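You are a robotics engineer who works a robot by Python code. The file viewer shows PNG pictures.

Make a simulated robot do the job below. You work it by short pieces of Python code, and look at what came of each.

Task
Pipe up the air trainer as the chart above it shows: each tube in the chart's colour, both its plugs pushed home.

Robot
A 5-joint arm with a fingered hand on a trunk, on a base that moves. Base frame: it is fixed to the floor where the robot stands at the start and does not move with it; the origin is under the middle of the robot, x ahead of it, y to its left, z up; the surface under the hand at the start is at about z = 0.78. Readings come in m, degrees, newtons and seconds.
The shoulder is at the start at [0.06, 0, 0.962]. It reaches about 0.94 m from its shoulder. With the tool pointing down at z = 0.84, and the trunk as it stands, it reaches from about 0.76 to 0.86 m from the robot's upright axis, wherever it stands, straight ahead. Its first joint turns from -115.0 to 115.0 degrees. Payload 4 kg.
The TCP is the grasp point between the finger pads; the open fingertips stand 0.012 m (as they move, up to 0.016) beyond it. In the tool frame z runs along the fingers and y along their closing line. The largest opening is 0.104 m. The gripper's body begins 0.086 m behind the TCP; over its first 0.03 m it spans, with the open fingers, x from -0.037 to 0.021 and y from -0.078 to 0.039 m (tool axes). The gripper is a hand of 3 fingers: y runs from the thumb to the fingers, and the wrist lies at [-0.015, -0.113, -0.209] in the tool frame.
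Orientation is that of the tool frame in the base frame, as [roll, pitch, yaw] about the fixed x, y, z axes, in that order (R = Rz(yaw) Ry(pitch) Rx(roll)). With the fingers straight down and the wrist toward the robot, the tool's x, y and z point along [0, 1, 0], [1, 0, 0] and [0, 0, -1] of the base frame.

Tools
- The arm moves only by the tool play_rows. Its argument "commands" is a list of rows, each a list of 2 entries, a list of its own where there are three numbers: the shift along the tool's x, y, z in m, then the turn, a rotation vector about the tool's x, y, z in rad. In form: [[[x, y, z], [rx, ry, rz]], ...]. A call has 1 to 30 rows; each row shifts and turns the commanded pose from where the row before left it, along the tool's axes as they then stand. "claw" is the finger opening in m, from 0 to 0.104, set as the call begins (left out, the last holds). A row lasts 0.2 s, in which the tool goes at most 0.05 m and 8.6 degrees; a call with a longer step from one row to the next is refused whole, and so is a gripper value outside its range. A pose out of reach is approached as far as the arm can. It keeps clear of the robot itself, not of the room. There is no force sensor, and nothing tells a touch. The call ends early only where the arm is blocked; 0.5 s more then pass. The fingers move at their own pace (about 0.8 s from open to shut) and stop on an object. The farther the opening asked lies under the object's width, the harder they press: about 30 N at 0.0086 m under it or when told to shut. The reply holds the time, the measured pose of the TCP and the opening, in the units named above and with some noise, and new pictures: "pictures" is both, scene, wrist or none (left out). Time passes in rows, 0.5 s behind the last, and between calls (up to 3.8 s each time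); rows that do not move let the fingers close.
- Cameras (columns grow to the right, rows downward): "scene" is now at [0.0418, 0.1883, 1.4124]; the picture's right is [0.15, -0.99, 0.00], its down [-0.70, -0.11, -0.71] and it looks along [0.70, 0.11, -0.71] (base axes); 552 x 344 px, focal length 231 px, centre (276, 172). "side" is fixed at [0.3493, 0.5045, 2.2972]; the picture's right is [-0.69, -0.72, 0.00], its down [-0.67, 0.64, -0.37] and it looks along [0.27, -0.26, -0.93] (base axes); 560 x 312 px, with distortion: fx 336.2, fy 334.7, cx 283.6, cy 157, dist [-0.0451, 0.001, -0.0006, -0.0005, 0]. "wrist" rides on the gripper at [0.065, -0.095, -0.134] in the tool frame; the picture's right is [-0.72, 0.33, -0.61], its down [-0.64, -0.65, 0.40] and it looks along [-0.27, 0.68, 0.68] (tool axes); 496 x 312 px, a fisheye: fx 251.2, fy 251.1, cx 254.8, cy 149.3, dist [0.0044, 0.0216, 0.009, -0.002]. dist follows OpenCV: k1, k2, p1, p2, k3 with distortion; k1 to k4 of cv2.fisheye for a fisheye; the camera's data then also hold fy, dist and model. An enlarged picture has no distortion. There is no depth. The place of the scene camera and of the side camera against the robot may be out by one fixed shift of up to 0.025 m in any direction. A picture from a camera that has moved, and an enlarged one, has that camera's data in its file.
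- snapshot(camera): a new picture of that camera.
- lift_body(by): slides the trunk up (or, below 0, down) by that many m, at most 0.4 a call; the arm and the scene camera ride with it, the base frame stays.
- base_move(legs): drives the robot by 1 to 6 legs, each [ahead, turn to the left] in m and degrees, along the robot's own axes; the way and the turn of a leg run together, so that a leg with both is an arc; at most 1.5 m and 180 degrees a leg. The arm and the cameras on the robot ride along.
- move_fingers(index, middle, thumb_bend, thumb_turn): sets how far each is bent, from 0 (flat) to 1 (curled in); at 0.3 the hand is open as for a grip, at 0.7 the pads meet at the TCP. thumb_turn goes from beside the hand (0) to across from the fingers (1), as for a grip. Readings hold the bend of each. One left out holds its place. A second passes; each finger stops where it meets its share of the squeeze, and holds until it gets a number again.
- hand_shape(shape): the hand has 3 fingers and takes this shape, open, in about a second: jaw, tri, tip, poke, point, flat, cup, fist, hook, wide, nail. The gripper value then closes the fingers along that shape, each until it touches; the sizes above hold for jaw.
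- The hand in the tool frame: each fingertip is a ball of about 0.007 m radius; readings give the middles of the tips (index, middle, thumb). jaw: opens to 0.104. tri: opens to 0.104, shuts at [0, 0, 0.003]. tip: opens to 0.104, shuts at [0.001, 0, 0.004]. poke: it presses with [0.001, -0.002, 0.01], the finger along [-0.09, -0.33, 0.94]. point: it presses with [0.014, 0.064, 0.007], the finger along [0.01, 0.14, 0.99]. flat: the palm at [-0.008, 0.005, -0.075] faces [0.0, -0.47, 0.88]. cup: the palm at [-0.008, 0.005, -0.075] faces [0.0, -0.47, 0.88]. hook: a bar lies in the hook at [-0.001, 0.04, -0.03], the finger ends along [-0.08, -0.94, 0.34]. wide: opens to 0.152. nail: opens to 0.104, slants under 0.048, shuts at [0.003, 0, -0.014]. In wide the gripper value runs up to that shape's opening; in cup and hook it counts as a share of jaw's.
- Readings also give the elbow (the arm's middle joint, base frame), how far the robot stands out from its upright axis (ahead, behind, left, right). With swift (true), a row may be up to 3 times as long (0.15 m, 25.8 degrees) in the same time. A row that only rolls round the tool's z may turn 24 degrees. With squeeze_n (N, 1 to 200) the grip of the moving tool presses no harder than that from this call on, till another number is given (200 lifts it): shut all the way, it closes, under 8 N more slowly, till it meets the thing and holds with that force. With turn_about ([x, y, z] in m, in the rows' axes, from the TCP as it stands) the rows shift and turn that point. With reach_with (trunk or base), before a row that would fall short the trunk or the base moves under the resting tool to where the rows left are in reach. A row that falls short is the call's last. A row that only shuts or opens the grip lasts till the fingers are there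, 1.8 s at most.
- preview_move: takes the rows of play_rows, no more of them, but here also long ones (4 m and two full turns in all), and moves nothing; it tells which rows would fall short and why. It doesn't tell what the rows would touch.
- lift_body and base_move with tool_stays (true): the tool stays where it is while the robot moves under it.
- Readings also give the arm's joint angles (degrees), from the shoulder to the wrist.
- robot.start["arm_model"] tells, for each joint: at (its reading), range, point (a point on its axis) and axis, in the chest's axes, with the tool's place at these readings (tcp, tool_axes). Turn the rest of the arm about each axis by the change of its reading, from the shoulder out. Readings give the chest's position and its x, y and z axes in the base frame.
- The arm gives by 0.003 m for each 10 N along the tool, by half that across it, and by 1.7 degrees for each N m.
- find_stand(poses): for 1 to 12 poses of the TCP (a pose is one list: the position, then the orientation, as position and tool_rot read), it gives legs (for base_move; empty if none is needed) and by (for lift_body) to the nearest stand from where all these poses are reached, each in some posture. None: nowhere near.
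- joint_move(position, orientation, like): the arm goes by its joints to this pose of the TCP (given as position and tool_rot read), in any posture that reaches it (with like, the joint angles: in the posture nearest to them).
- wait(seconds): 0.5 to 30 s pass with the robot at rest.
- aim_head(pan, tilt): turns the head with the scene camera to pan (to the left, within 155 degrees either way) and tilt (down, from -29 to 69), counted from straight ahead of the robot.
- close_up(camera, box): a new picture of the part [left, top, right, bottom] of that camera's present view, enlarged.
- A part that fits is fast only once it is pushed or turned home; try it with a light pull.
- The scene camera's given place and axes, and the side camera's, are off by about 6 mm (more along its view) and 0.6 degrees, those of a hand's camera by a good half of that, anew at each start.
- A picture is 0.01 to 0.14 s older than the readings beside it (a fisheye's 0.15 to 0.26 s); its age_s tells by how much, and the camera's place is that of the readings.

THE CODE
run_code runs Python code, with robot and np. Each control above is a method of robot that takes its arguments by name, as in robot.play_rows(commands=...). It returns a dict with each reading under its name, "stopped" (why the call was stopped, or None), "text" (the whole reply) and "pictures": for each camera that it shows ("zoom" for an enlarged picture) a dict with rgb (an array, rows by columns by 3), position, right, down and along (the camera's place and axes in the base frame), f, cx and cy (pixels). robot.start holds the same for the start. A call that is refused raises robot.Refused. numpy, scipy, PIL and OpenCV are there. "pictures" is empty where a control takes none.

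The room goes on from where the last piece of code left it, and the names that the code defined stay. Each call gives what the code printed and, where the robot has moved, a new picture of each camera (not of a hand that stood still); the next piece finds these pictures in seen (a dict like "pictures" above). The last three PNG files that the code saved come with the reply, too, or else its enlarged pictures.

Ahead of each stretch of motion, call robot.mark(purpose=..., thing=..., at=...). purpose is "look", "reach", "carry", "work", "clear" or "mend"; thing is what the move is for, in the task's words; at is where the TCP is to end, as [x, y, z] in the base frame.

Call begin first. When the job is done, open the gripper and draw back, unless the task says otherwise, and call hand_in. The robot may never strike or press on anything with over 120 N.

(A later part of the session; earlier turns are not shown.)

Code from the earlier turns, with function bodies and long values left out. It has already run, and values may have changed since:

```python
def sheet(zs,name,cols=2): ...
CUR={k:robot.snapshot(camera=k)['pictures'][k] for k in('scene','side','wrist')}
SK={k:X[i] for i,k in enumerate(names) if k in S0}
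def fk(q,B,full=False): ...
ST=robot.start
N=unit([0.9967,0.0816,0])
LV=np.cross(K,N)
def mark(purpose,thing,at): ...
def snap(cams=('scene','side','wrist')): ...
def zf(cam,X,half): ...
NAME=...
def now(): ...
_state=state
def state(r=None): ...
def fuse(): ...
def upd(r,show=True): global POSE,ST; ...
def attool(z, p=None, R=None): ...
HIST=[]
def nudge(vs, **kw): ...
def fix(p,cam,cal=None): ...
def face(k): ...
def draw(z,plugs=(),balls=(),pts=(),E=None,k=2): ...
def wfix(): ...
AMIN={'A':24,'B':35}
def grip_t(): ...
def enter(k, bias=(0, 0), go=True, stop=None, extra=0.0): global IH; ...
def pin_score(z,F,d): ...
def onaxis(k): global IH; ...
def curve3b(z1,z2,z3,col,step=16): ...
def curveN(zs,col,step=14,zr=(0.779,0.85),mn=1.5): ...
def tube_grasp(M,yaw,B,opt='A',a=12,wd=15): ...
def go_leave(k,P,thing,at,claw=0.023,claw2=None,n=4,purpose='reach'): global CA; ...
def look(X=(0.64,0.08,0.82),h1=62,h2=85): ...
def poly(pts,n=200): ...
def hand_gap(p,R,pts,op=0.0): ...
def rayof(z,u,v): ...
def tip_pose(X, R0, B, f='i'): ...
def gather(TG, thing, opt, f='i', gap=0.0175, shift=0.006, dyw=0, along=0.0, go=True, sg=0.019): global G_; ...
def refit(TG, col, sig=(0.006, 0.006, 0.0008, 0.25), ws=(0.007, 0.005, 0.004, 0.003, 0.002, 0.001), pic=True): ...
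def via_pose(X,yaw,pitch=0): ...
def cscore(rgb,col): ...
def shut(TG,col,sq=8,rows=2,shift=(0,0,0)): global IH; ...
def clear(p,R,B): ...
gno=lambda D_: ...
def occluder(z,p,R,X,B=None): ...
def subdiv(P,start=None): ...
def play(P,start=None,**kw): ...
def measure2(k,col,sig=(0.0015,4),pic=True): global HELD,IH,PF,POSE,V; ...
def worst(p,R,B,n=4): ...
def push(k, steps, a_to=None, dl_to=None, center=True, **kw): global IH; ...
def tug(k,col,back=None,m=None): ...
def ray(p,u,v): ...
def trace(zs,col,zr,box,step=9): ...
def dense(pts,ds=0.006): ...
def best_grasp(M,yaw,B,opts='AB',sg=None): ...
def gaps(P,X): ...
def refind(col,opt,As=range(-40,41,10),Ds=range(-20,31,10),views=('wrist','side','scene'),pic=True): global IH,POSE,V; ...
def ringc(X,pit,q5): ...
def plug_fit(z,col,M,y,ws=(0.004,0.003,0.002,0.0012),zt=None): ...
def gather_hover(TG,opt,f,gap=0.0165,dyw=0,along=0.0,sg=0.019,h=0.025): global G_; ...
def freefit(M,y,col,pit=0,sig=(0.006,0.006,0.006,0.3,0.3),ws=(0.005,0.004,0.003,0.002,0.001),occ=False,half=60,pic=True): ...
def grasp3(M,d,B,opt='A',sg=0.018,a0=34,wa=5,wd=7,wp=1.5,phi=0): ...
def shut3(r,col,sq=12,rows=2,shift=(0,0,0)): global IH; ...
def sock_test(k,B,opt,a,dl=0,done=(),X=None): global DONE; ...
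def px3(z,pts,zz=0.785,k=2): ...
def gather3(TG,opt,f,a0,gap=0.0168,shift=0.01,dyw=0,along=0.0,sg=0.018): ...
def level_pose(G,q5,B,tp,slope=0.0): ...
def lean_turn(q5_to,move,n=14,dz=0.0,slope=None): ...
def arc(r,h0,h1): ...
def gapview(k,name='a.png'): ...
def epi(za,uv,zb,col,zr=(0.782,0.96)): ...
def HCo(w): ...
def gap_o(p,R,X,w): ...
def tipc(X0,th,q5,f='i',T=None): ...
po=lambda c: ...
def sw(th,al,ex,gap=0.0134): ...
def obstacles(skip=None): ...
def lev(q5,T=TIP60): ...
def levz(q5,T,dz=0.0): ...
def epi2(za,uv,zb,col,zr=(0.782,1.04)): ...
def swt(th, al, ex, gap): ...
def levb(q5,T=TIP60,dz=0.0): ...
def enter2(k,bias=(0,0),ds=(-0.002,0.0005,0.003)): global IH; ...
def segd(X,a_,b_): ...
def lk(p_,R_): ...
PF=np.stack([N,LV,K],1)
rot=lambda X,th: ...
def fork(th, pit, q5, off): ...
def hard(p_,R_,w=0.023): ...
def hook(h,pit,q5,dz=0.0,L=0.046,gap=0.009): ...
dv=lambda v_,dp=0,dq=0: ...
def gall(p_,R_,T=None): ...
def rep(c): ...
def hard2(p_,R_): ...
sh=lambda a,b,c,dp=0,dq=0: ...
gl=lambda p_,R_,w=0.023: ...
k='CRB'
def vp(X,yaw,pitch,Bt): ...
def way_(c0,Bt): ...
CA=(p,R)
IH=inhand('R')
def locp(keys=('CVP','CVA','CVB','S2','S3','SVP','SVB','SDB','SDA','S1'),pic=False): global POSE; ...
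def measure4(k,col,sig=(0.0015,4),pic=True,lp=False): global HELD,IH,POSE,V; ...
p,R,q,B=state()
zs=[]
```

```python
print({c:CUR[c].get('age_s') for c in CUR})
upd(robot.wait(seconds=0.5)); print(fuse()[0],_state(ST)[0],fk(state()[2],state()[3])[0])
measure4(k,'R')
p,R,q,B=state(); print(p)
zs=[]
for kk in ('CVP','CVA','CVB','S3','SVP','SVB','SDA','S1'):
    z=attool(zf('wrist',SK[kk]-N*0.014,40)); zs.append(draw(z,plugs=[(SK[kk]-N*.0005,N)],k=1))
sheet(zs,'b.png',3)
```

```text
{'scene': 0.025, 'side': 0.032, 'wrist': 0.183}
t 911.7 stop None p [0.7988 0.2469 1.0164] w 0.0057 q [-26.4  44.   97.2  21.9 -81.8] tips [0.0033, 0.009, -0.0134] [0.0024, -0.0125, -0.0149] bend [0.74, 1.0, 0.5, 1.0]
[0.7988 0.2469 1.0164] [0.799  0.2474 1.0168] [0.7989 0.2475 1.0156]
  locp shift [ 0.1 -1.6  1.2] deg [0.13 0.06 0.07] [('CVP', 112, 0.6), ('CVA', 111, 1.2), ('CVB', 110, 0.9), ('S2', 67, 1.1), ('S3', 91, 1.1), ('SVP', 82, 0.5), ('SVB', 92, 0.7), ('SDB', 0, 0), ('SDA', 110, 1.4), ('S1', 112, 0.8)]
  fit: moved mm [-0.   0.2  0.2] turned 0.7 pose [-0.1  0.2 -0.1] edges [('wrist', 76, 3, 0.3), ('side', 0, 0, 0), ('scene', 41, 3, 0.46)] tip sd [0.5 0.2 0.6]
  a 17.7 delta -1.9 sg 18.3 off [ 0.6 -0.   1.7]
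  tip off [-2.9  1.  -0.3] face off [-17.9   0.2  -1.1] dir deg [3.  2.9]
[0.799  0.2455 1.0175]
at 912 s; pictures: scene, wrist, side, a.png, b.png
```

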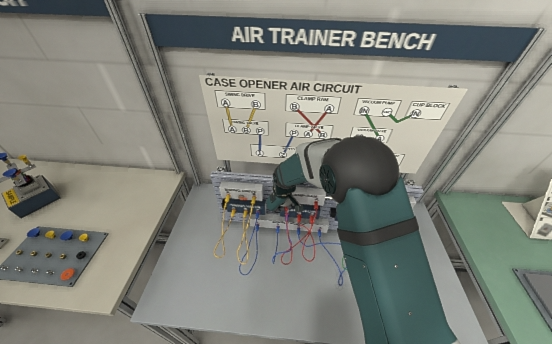

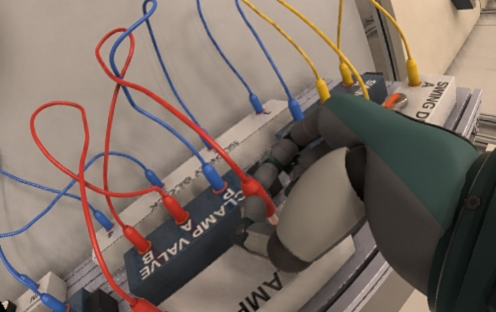

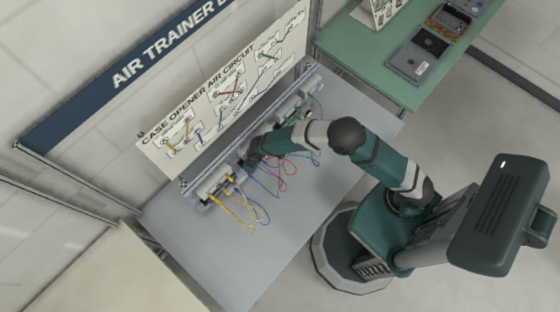

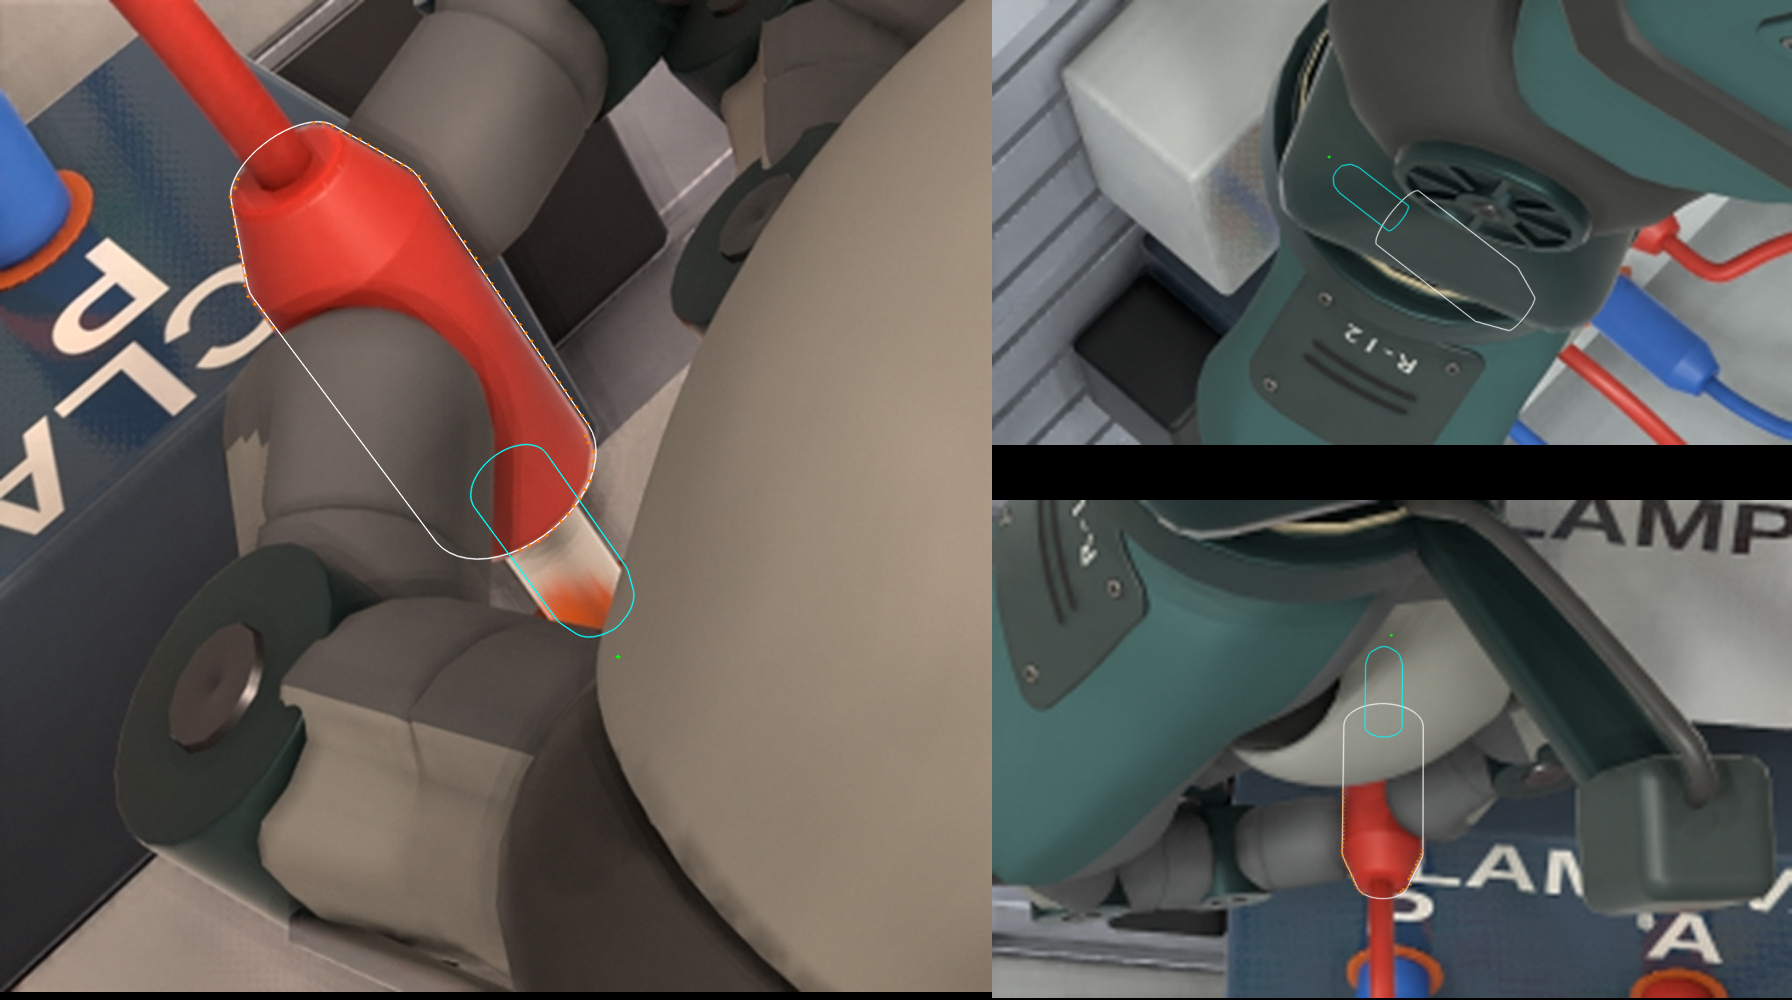

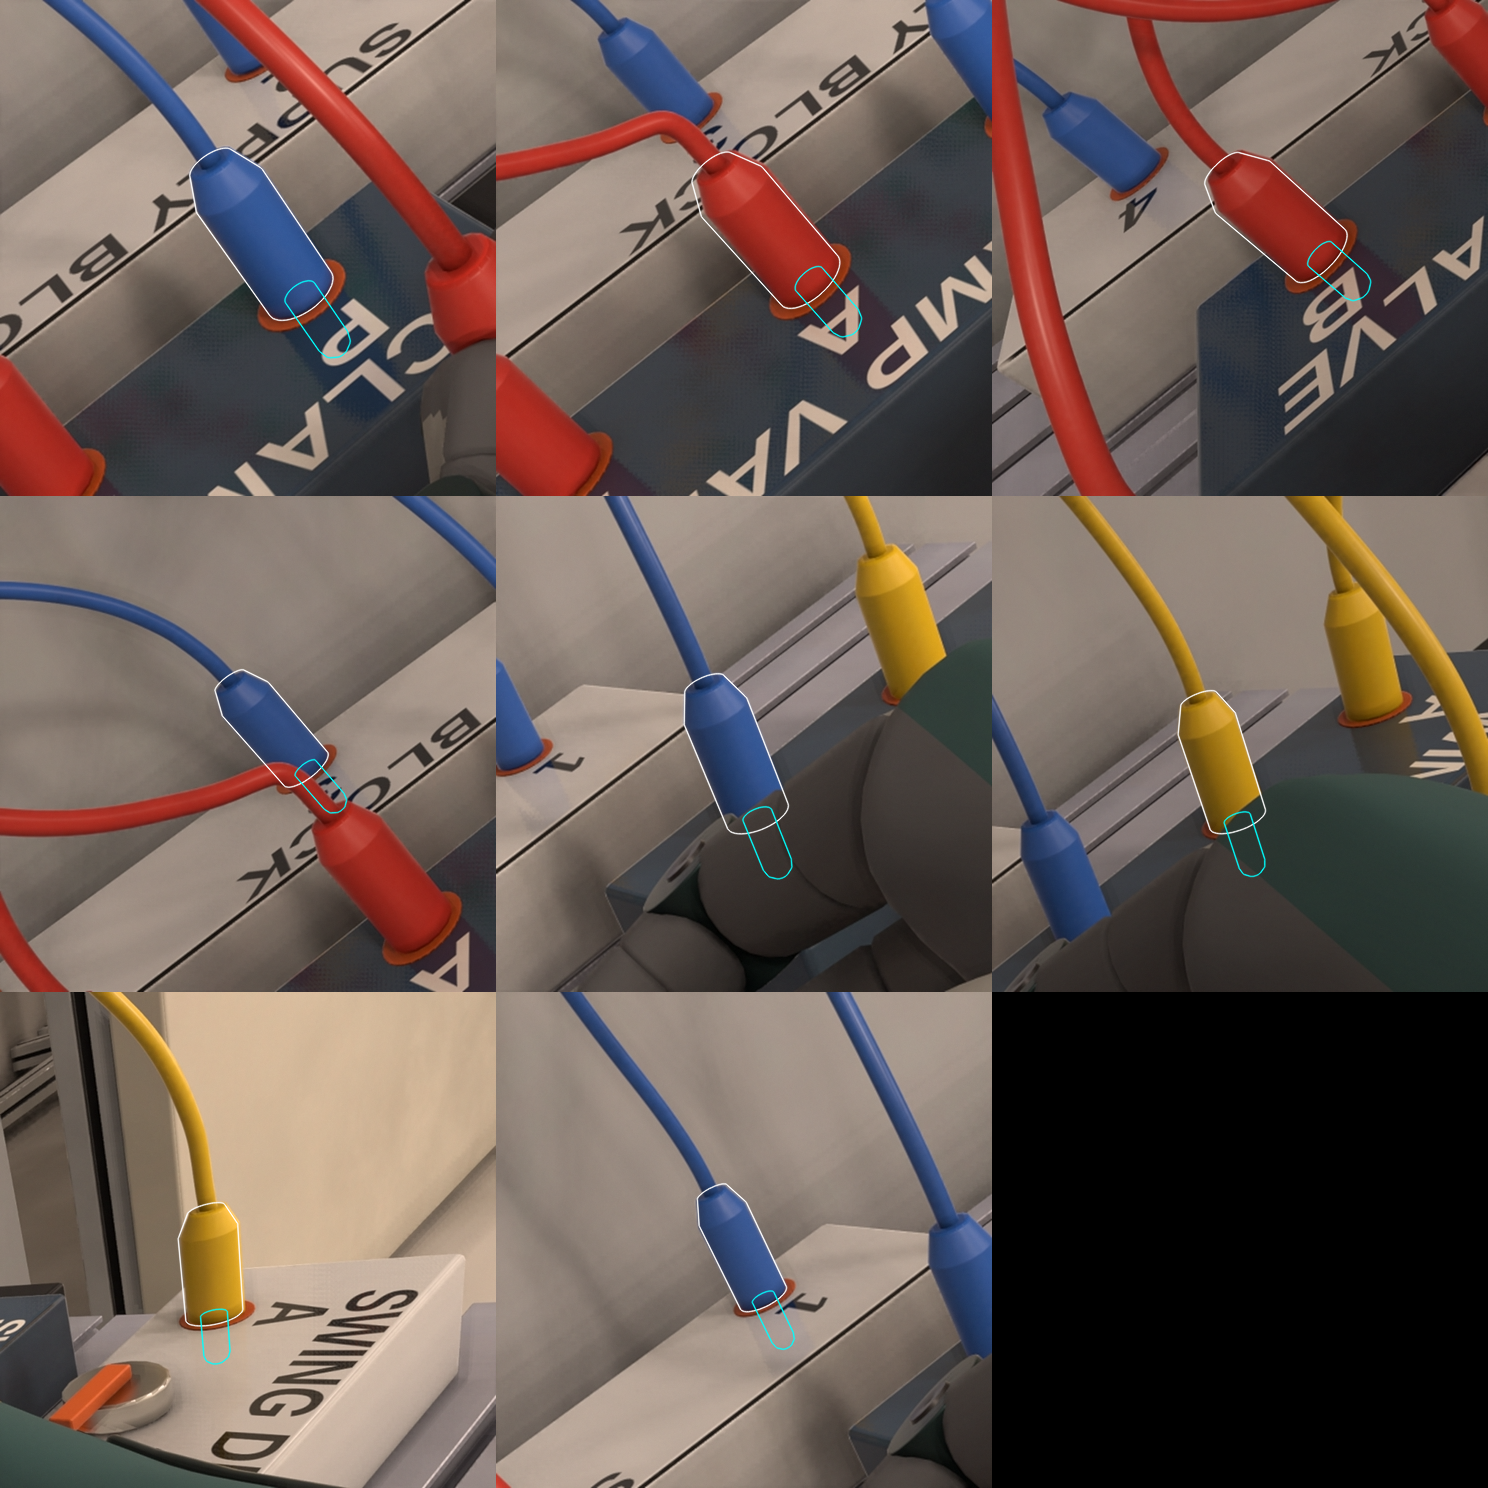

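```python
enter(k,bias=(0.3,0.0)); upd(robot.wait(seconds=0.5),show=False); wfix(); measure4(k,'R',sig=(0.002,5)); sheet(HIST[-2:],'b.png')
```

```text
rows 5 min table 0.224 panel 0.012 far 0.000 qmin [-26.  44.  96.  21. -82.] qmax [-26.  44.  97.  22. -82.]
every row is in reach
  t 913.2 p [0.8069 0.2493 1.0174] q [-26.  44.  96.  22. -81.] sep 21.6 give mm [ 0.1  2.2 -2.2]
  locp shift [-1.2 -1.6  1.4] deg [0.11 0.1  0.06] [('CVP', 111, 0.6), ('CVA', 111, 1.0), ('CVB', 110, 0.9), ('S2', 74, 0.9), ('S3', 90, 1.2), ('SVP', 112, 0.5), ('SVB', 112, 0.6), ('SDB', 18, 1.4), ('SDA', 111, 1.2), ('S1', 112, 0.6)]
  fit: moved mm [ 0.5 -0.2 -0.1] turned 2.0 pose [-0.1  0.1 -0.1] edges [('wrist', 73, 4, 0.51), ('side', 0, 0, 0), ('scene', 42, 3, 0.36)] tip sd [0.5 0.3 0.6]
  a 21.6 delta -3.9 sg 17.9 off [ 0.7 -0.2  1.8]
  tip off [4.  0.1 0.3] face off [-11.    0.4  -0.1] dir deg [-1.2  1.3]
at 914 s; pictures: scene, wrist, side, a.png, b.png
```

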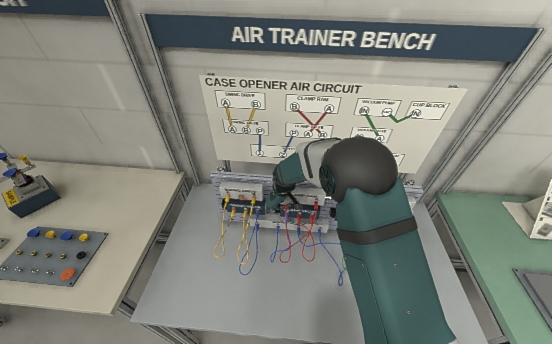

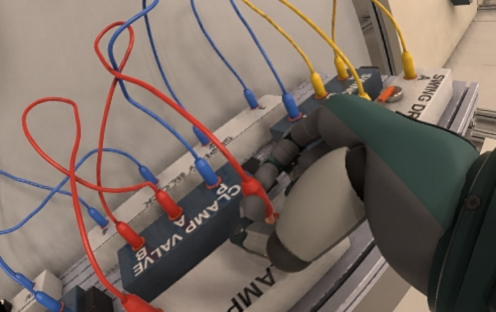

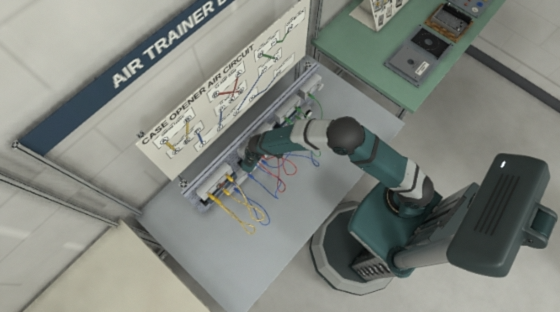

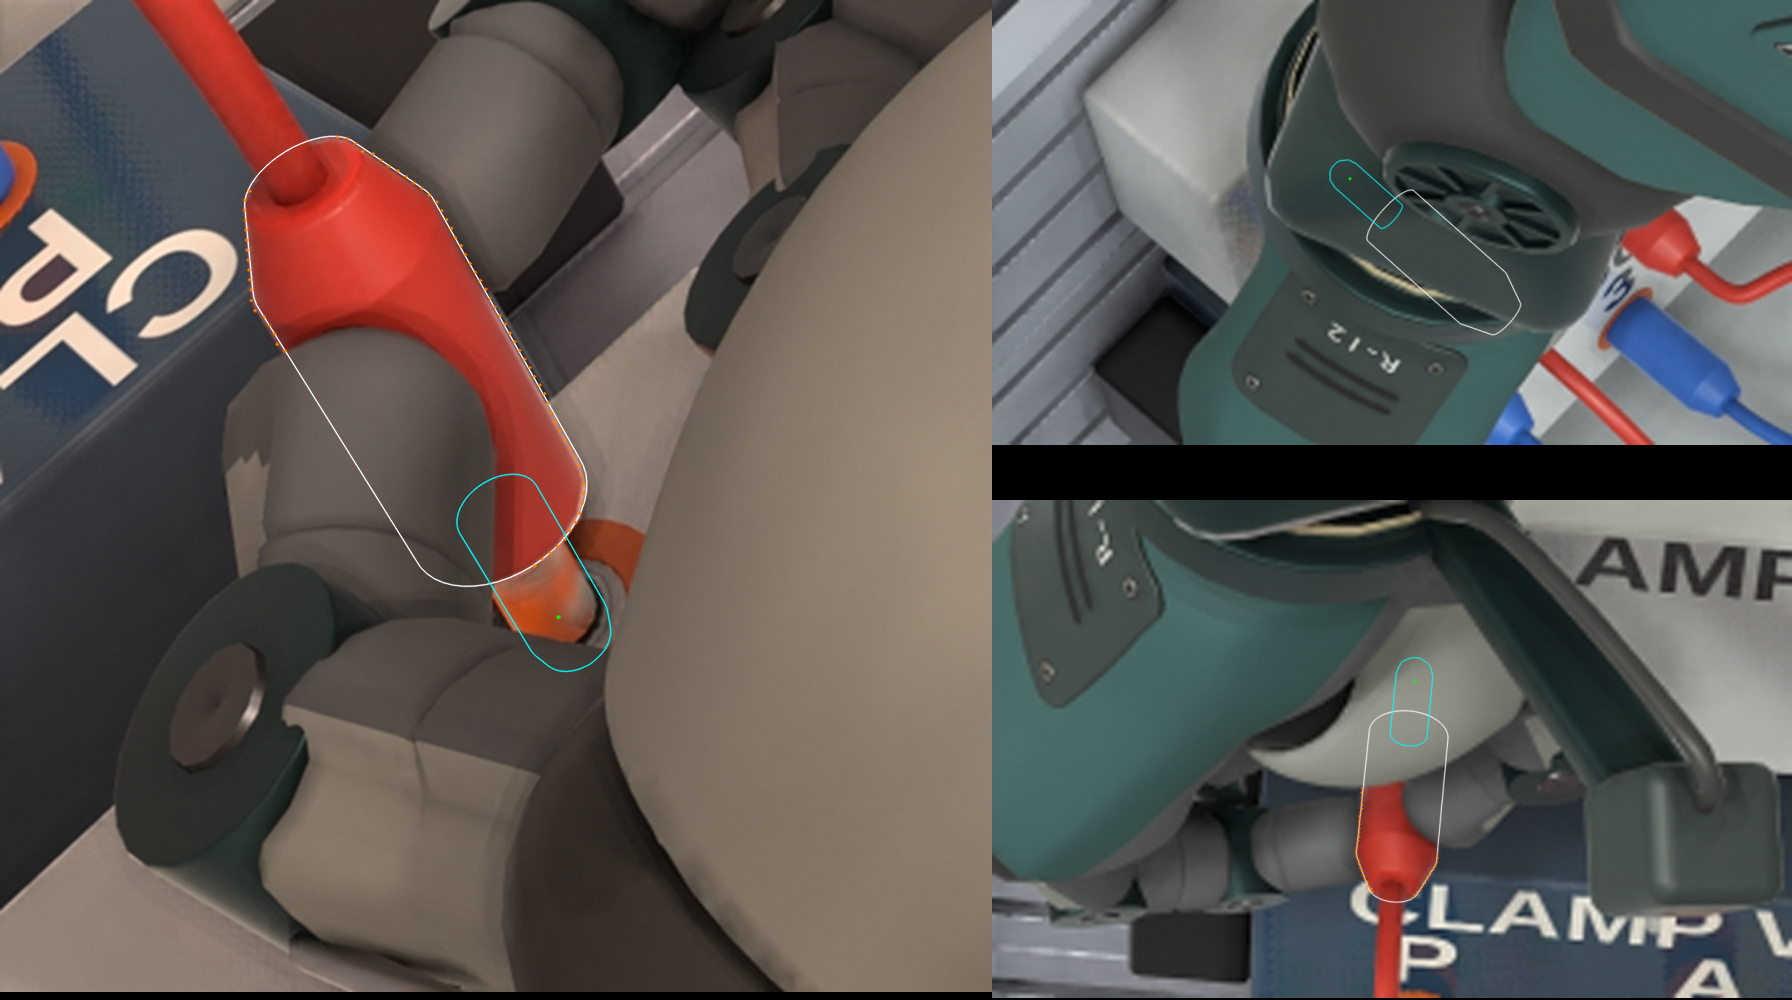

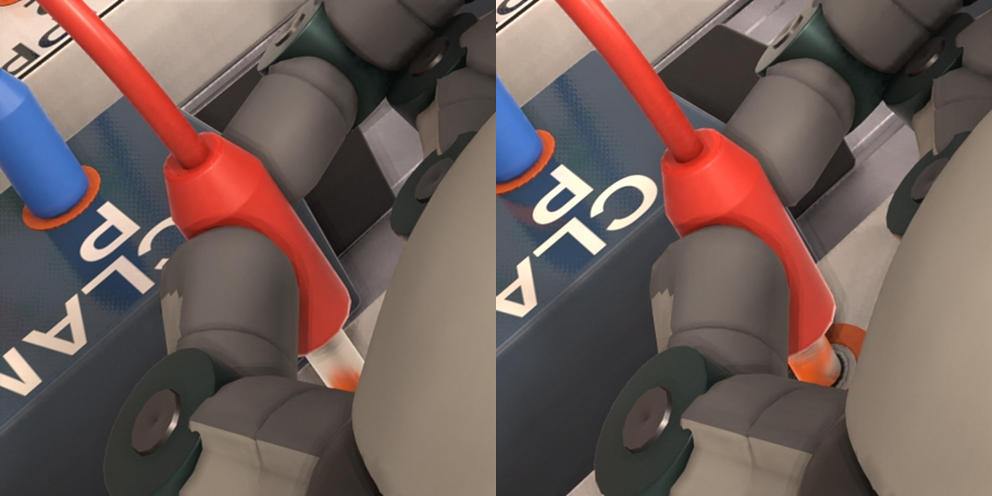

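```python
onaxis(k); push(k,[2.5,2.5,2.5],a_to=31,dl_to=-3.5,center=False); upd(robot.wait(seconds=0.5),show=False); wfix(); measure4(k,'R',sig=(0.002,4)); p,R,q,B=state(); print(hard(p,R),clear(p,R,B)[1]); sheet(HIST[-2:],'b.png')
```

```text
t 914.7 p [0.8132 0.251  1.018 ] q [-26.  43. 101.  12. -88.] sep 21.0 give mm [-2.4  2.4 -2.7]
  locp shift [-0.7 -1.7  1. ] deg [0.13 0.12 0.02] [('CVP', 111, 0.5), ('CVA', 110, 1.8), ('CVB', 110, 0.9), ('S2', 111, 1.3), ('S3', 89, 1.1), ('SVP', 111, 0.4), ('SVB', 111, 0.6), ('SDB', 0, 0), ('SDA', 111, 1.5), ('S1', 112, 0.5)]
  fit: moved mm [ 0.6  0.2 -0.1] turned 4.1 pose [-0.1  0.1 -0.1] edges [('wrist', 69, 6, 0.45), ('side', 0, 0, 0), ('scene', 25, 4, 0.21)] tip sd [0.5 0.4 0.7]
  a 28.5 delta -6.8 sg 18.5 off [ 1.  -0.   1.8]
  tip off [ 8.8 -0.4  0.7] face off [-6.1 -0.  -0.4] dir deg [-1.4  3.9]
12 0.011500909771225707
at 915 s; pictures: scene, wrist, side, a.png, b.png
```

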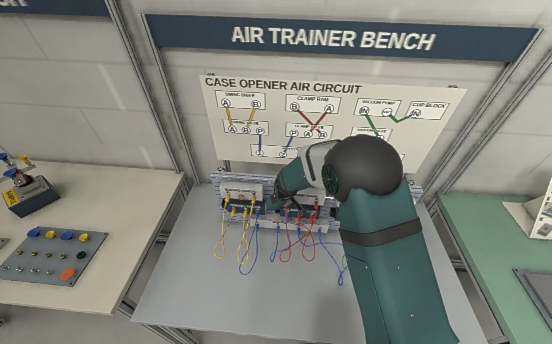

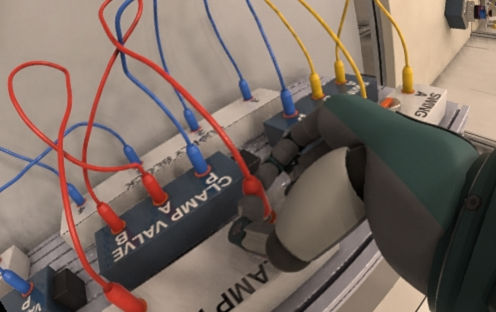

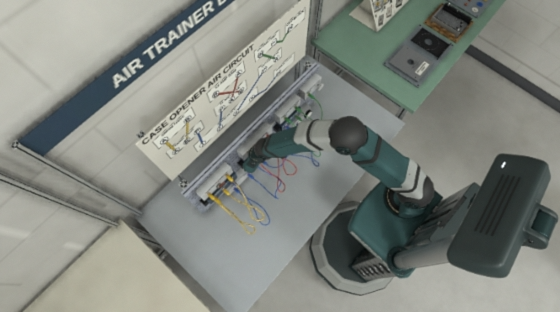

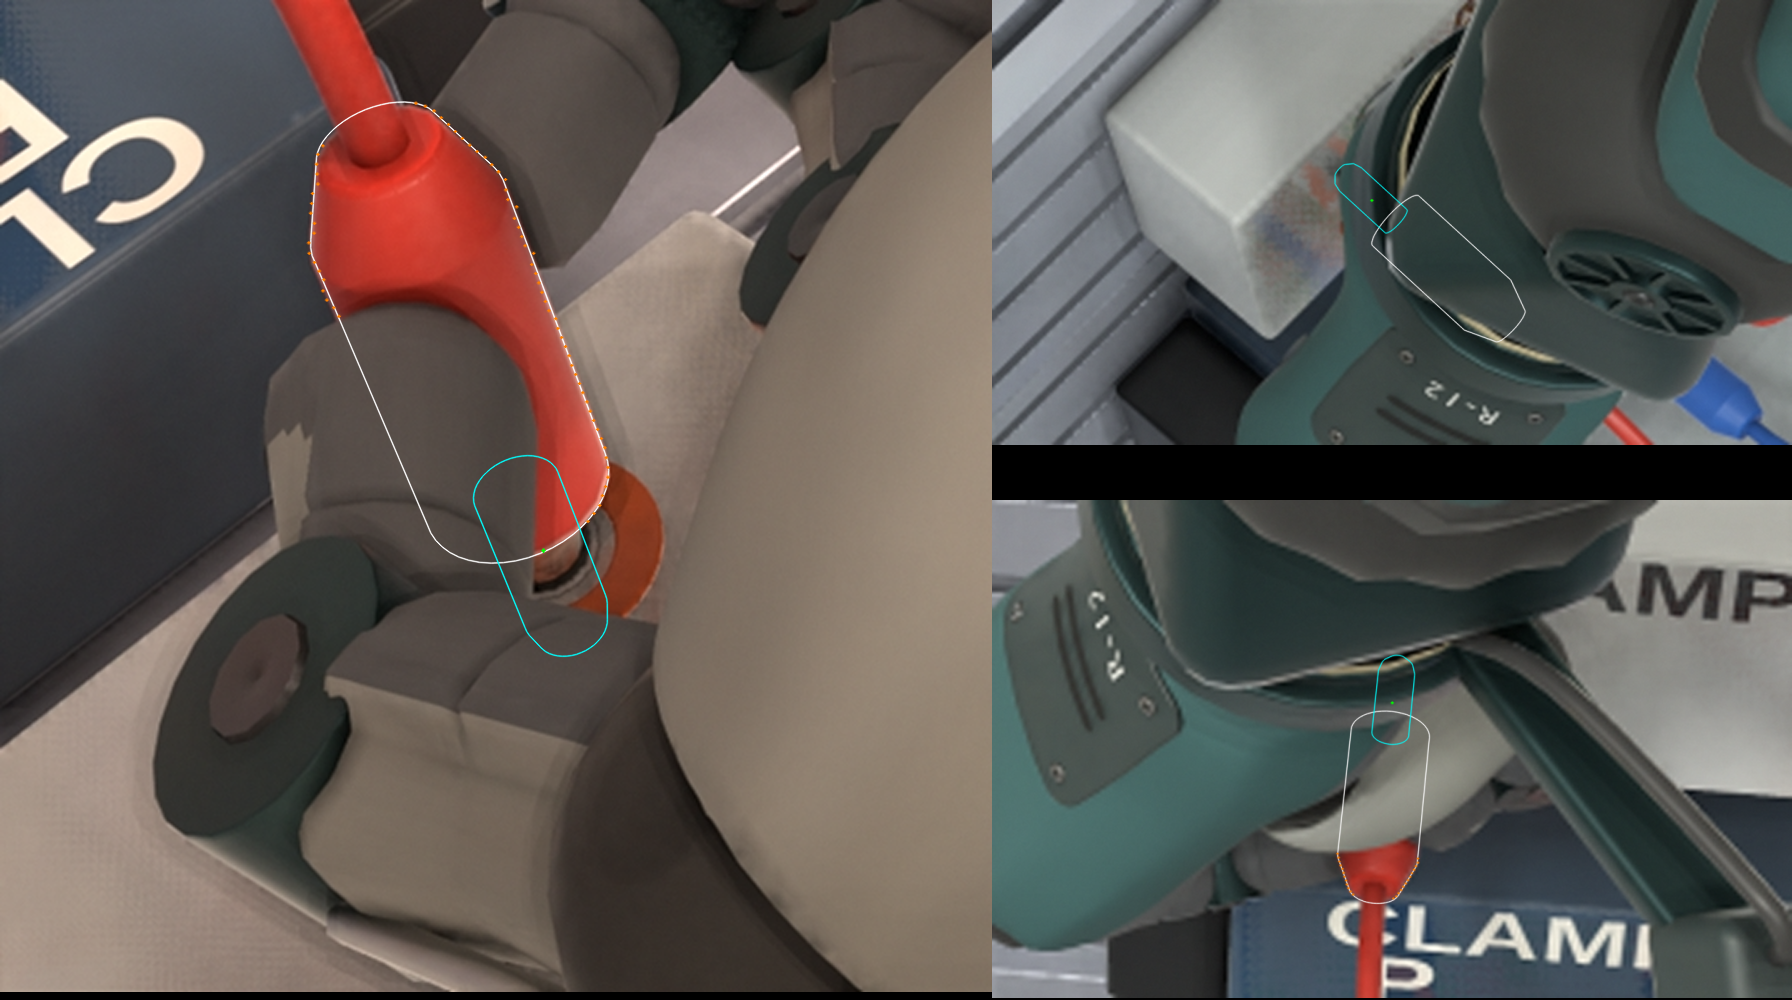

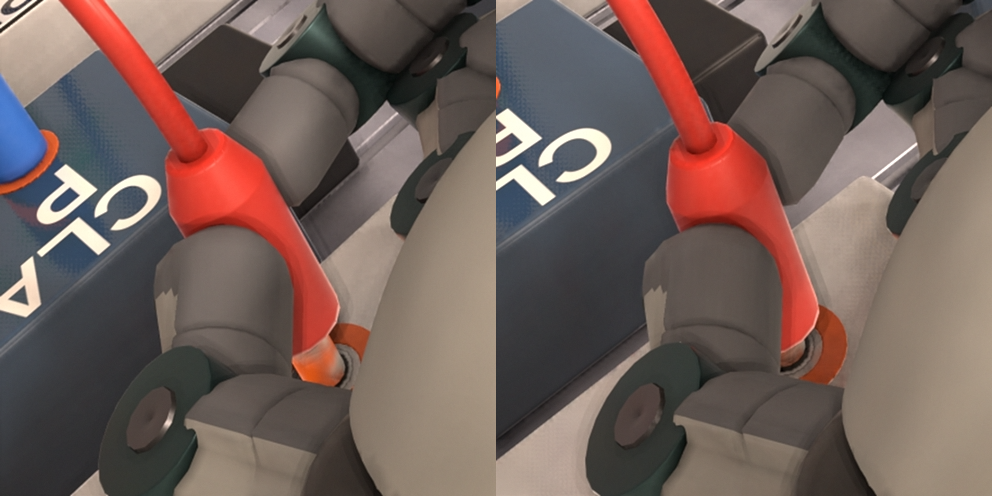

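```python
onaxis(k); mark('work','plug into socket '+NAME[k],state()[0]+N*0.006)
nudge([[1.5,0,0.8],[3.2,0,0.4],[3.3,0,0],[3.3,0,0]],claw=0.0,squeeze_n=27); upd(robot.wait(seconds=0.5),show=False); wfix()
snap(); POSE=fuse(); locp(); p,R=POSE; IHold=IH; print('face by old grip',face(k)); IH=(R.T@(SK[k]-N*0.001-p),R.T@N)
measure4(k,'R',sig=(0.002,3)); p,R,q,B=state(); print(hard(p,R)); gapview(k,'c.png'); sheet(HIST[-2:],'b.png')
```

```text
t 916.3 p [0.8214 0.2508 1.0194] q [-26.  44.  99.  13. -88.] sep 21.5 give mm [-5.5  1.6 -2.5]
  locp shift [-0.2 -1.7  1.2] deg [0.14 0.04 0.05] [('CVP', 111, 0.5), ('CVA', 111, 1.9), ('CVB', 110, 1.3), ('S2', 112, 1.2), ('S3', 91, 0.8), ('SVP', 111, 0.3), ('SVB', 112, 0.6), ('SDB', 20, 2.6), ('SDA', 111, 1.2), ('S1', 112, 0.7)]
face by old grip [ 2.2946 -0.3987  0.5425]
  locp shift [-0.2 -1.7  1.2] deg [0.14 0.05 0.05] [('CVP', 111, 0.5), ('CVA', 111, 1.8), ('CVB', 110, 1.4), ('S2', 112, 1.2), ('S3', 91, 0.8), ('SVP', 111, 0.3), ('SVB', 112, 0.6), ('SDB', 20, 1.3), ('SDA', 111, 1.2), ('S1', 112, 0.7)]
  fit: moved mm [-0.5  0.2  0.5] turned 1.3 pose [-0.   0.3 -0. ] edges [('wrist', 67, 7, 0.4), ('side', 0, 0, 0), ('scene', 31, 4, 0.33)] tip sd [0.5 0.3 0.6]
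  a 30.5 delta -4.8 sg 16.8 off [0.7 0.2 1.2]
  tip off [14.6 -0.1  0.3] face off [-0.4  0.1  0. ] dir deg [-0.8  1. ]
3
at 917 s; pictures: scene, wrist, side, a.png, c.png, b.png
```

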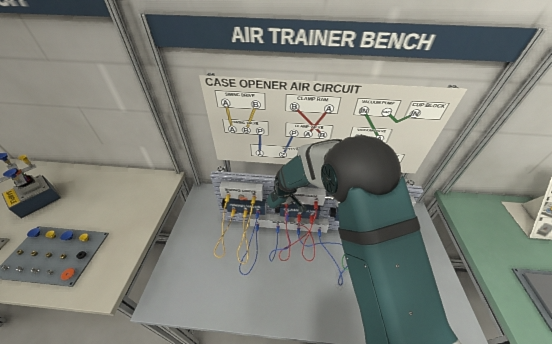

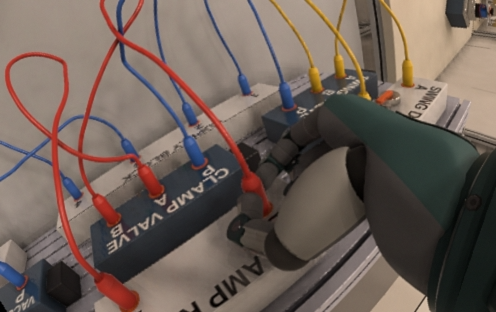

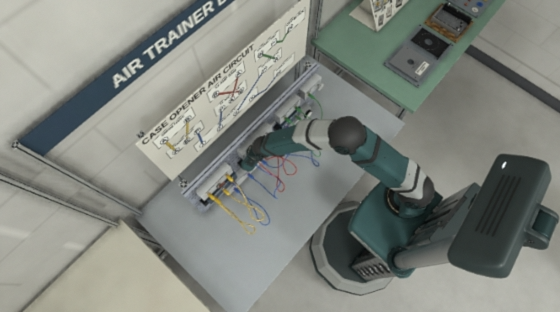

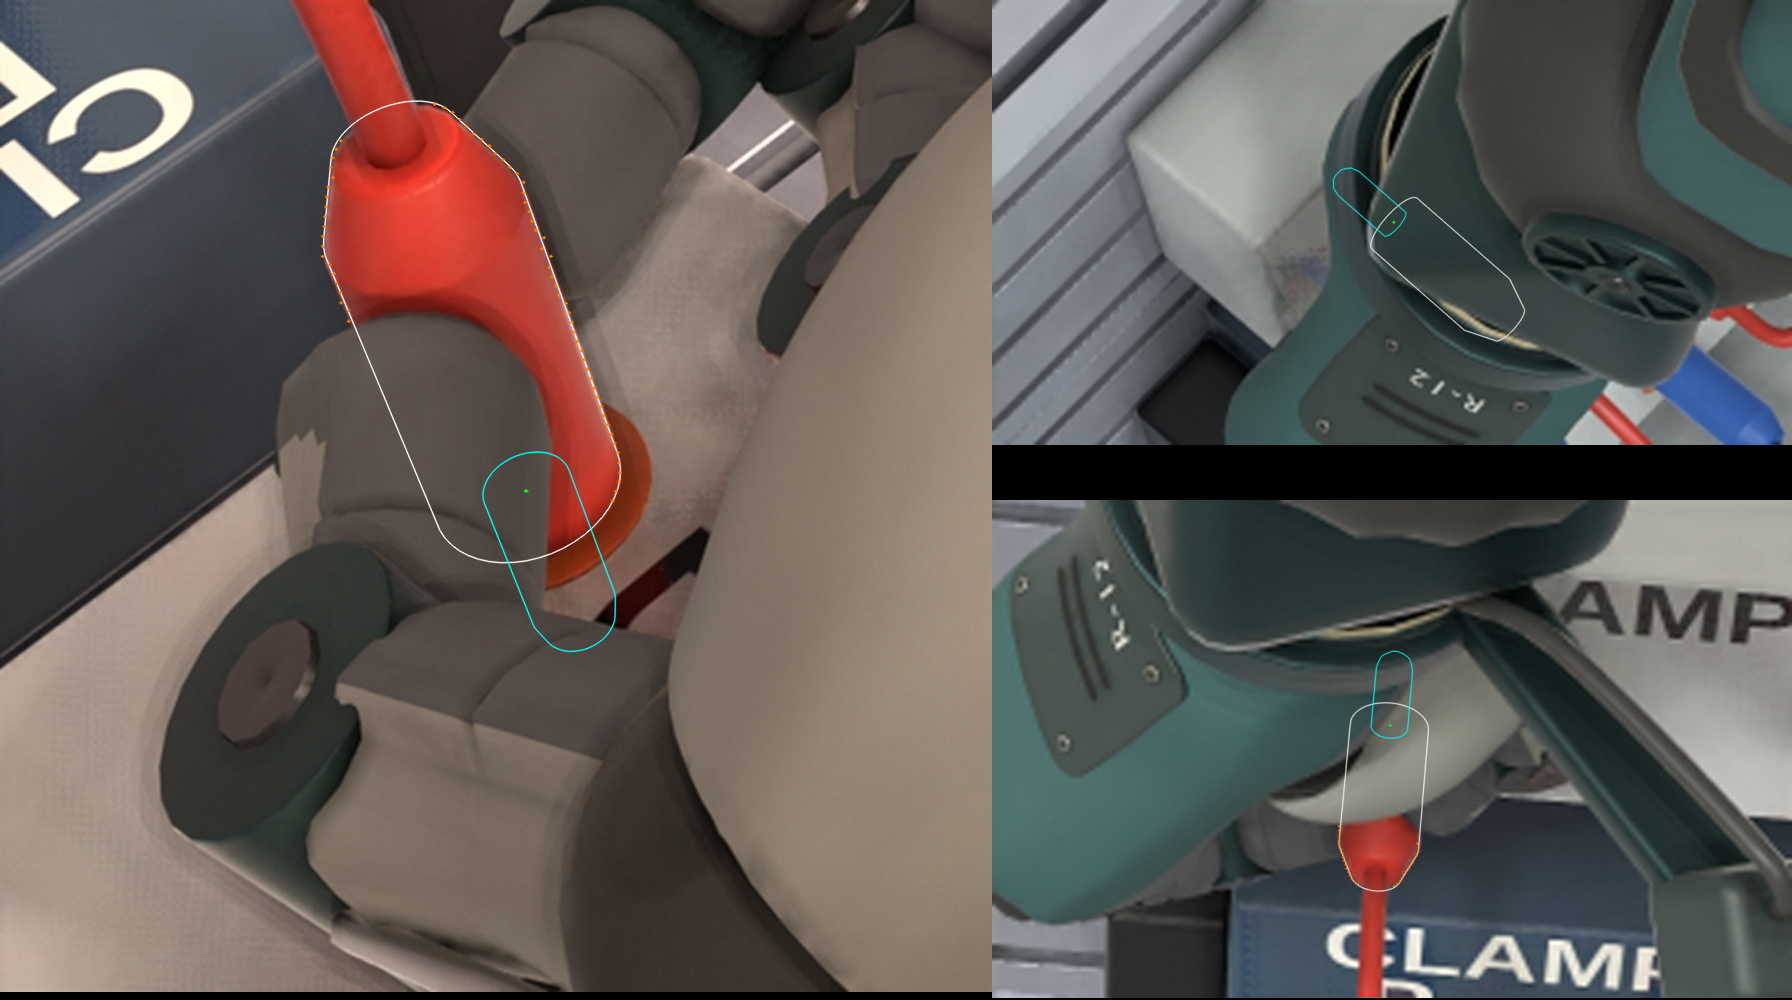

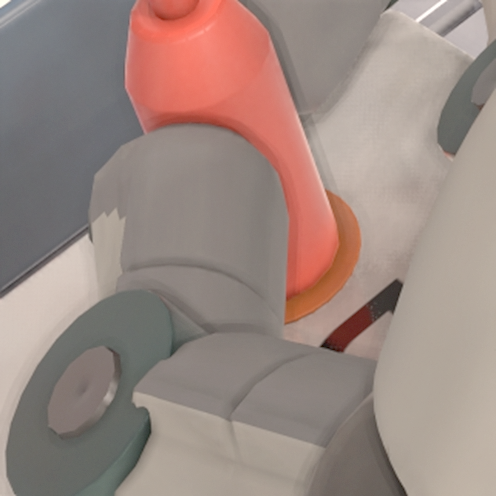

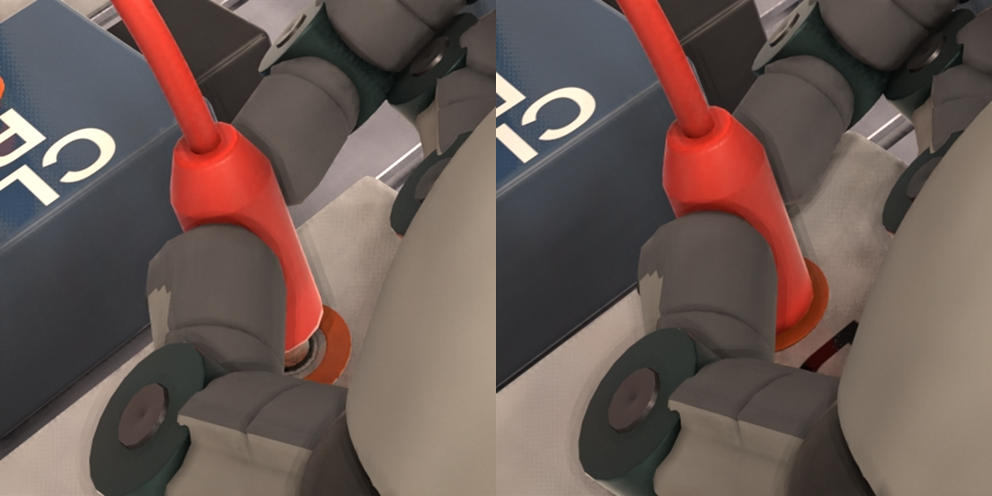

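```python
def m5(k,col,sig,pic):
    global IH,POSE
    upd(robot.wait(seconds=0.5),show=False); wfix(); snap(); POSE=fuse(); locp(); p,R=POSE; print('  face by old grip',face(k).round(1),'give',((p-CA[0])@PF*1000).round(1))
    IH=(R.T@(SK[k]-N*0.0015-p),R.T@N); measure4(k,col,sig=(0.0025,3),pic=True)
tug(k,'R',back=11.5,m=m5); gapview(k,'c.png'); sheet([HIST[-3],HIST[-1]],'b.png')
```

```text
t 917.8 p [0.8185 0.2505 1.0194] q [-26.  43. 100.  12. -88.] sep 22.2 give mm [ 3.1  1.4 -2.4]
  locp shift [ 0.2 -2.1  1.4] deg [0.07 0.07 0.06] [('CVP', 111, 0.5), ('CVA', 110, 1.9), ('CVB', 110, 1.0), ('S2', 112, 1.3), ('S3', 93, 1.0), ('SVP', 111, 0.5), ('SVB', 112, 0.5), ('SDB', 14, 1.9), ('SDA', 111, 1.5), ('S1', 112, 0.5)]
  face by old grip [-3.  -0.4  0.4] give [ 3.2 -0.4 -0.9]
  locp shift [ 0.2 -2.1  1.3] deg [0.07 0.07 0.06] [('CVP', 111, 0.5), ('CVA', 110, 1.9), ('CVB', 110, 1.0), ('S2', 112, 1.3), ('S3', 93, 1.0), ('SVP', 111, 0.5), ('SVB', 112, 0.5), ('SDB', 14, 1.5), ('SDA', 111, 1.4), ('S1', 112, 0.6)]
  fit: moved mm [-1.  -0.4  0.3] turned 0.6 pose [-0.3  0.3 -0.2] edges [('wrist', 69, 5, 0.4), ('side', 0, 0, 0), ('scene', 28, 3, 0.24)] tip sd [0.5 0.4 0.7]
  a 31.5 delta -3.4 sg 17.2 off [0.9 0.2 1.4]
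  tip off [14.3 -0.  -0. ] face off [-0.7  0.1  0.1] dir deg [-0.4 -0.4]
  holds CRB
at 918 s; pictures: scene, wrist, side, a.png, c.png, b.png
```

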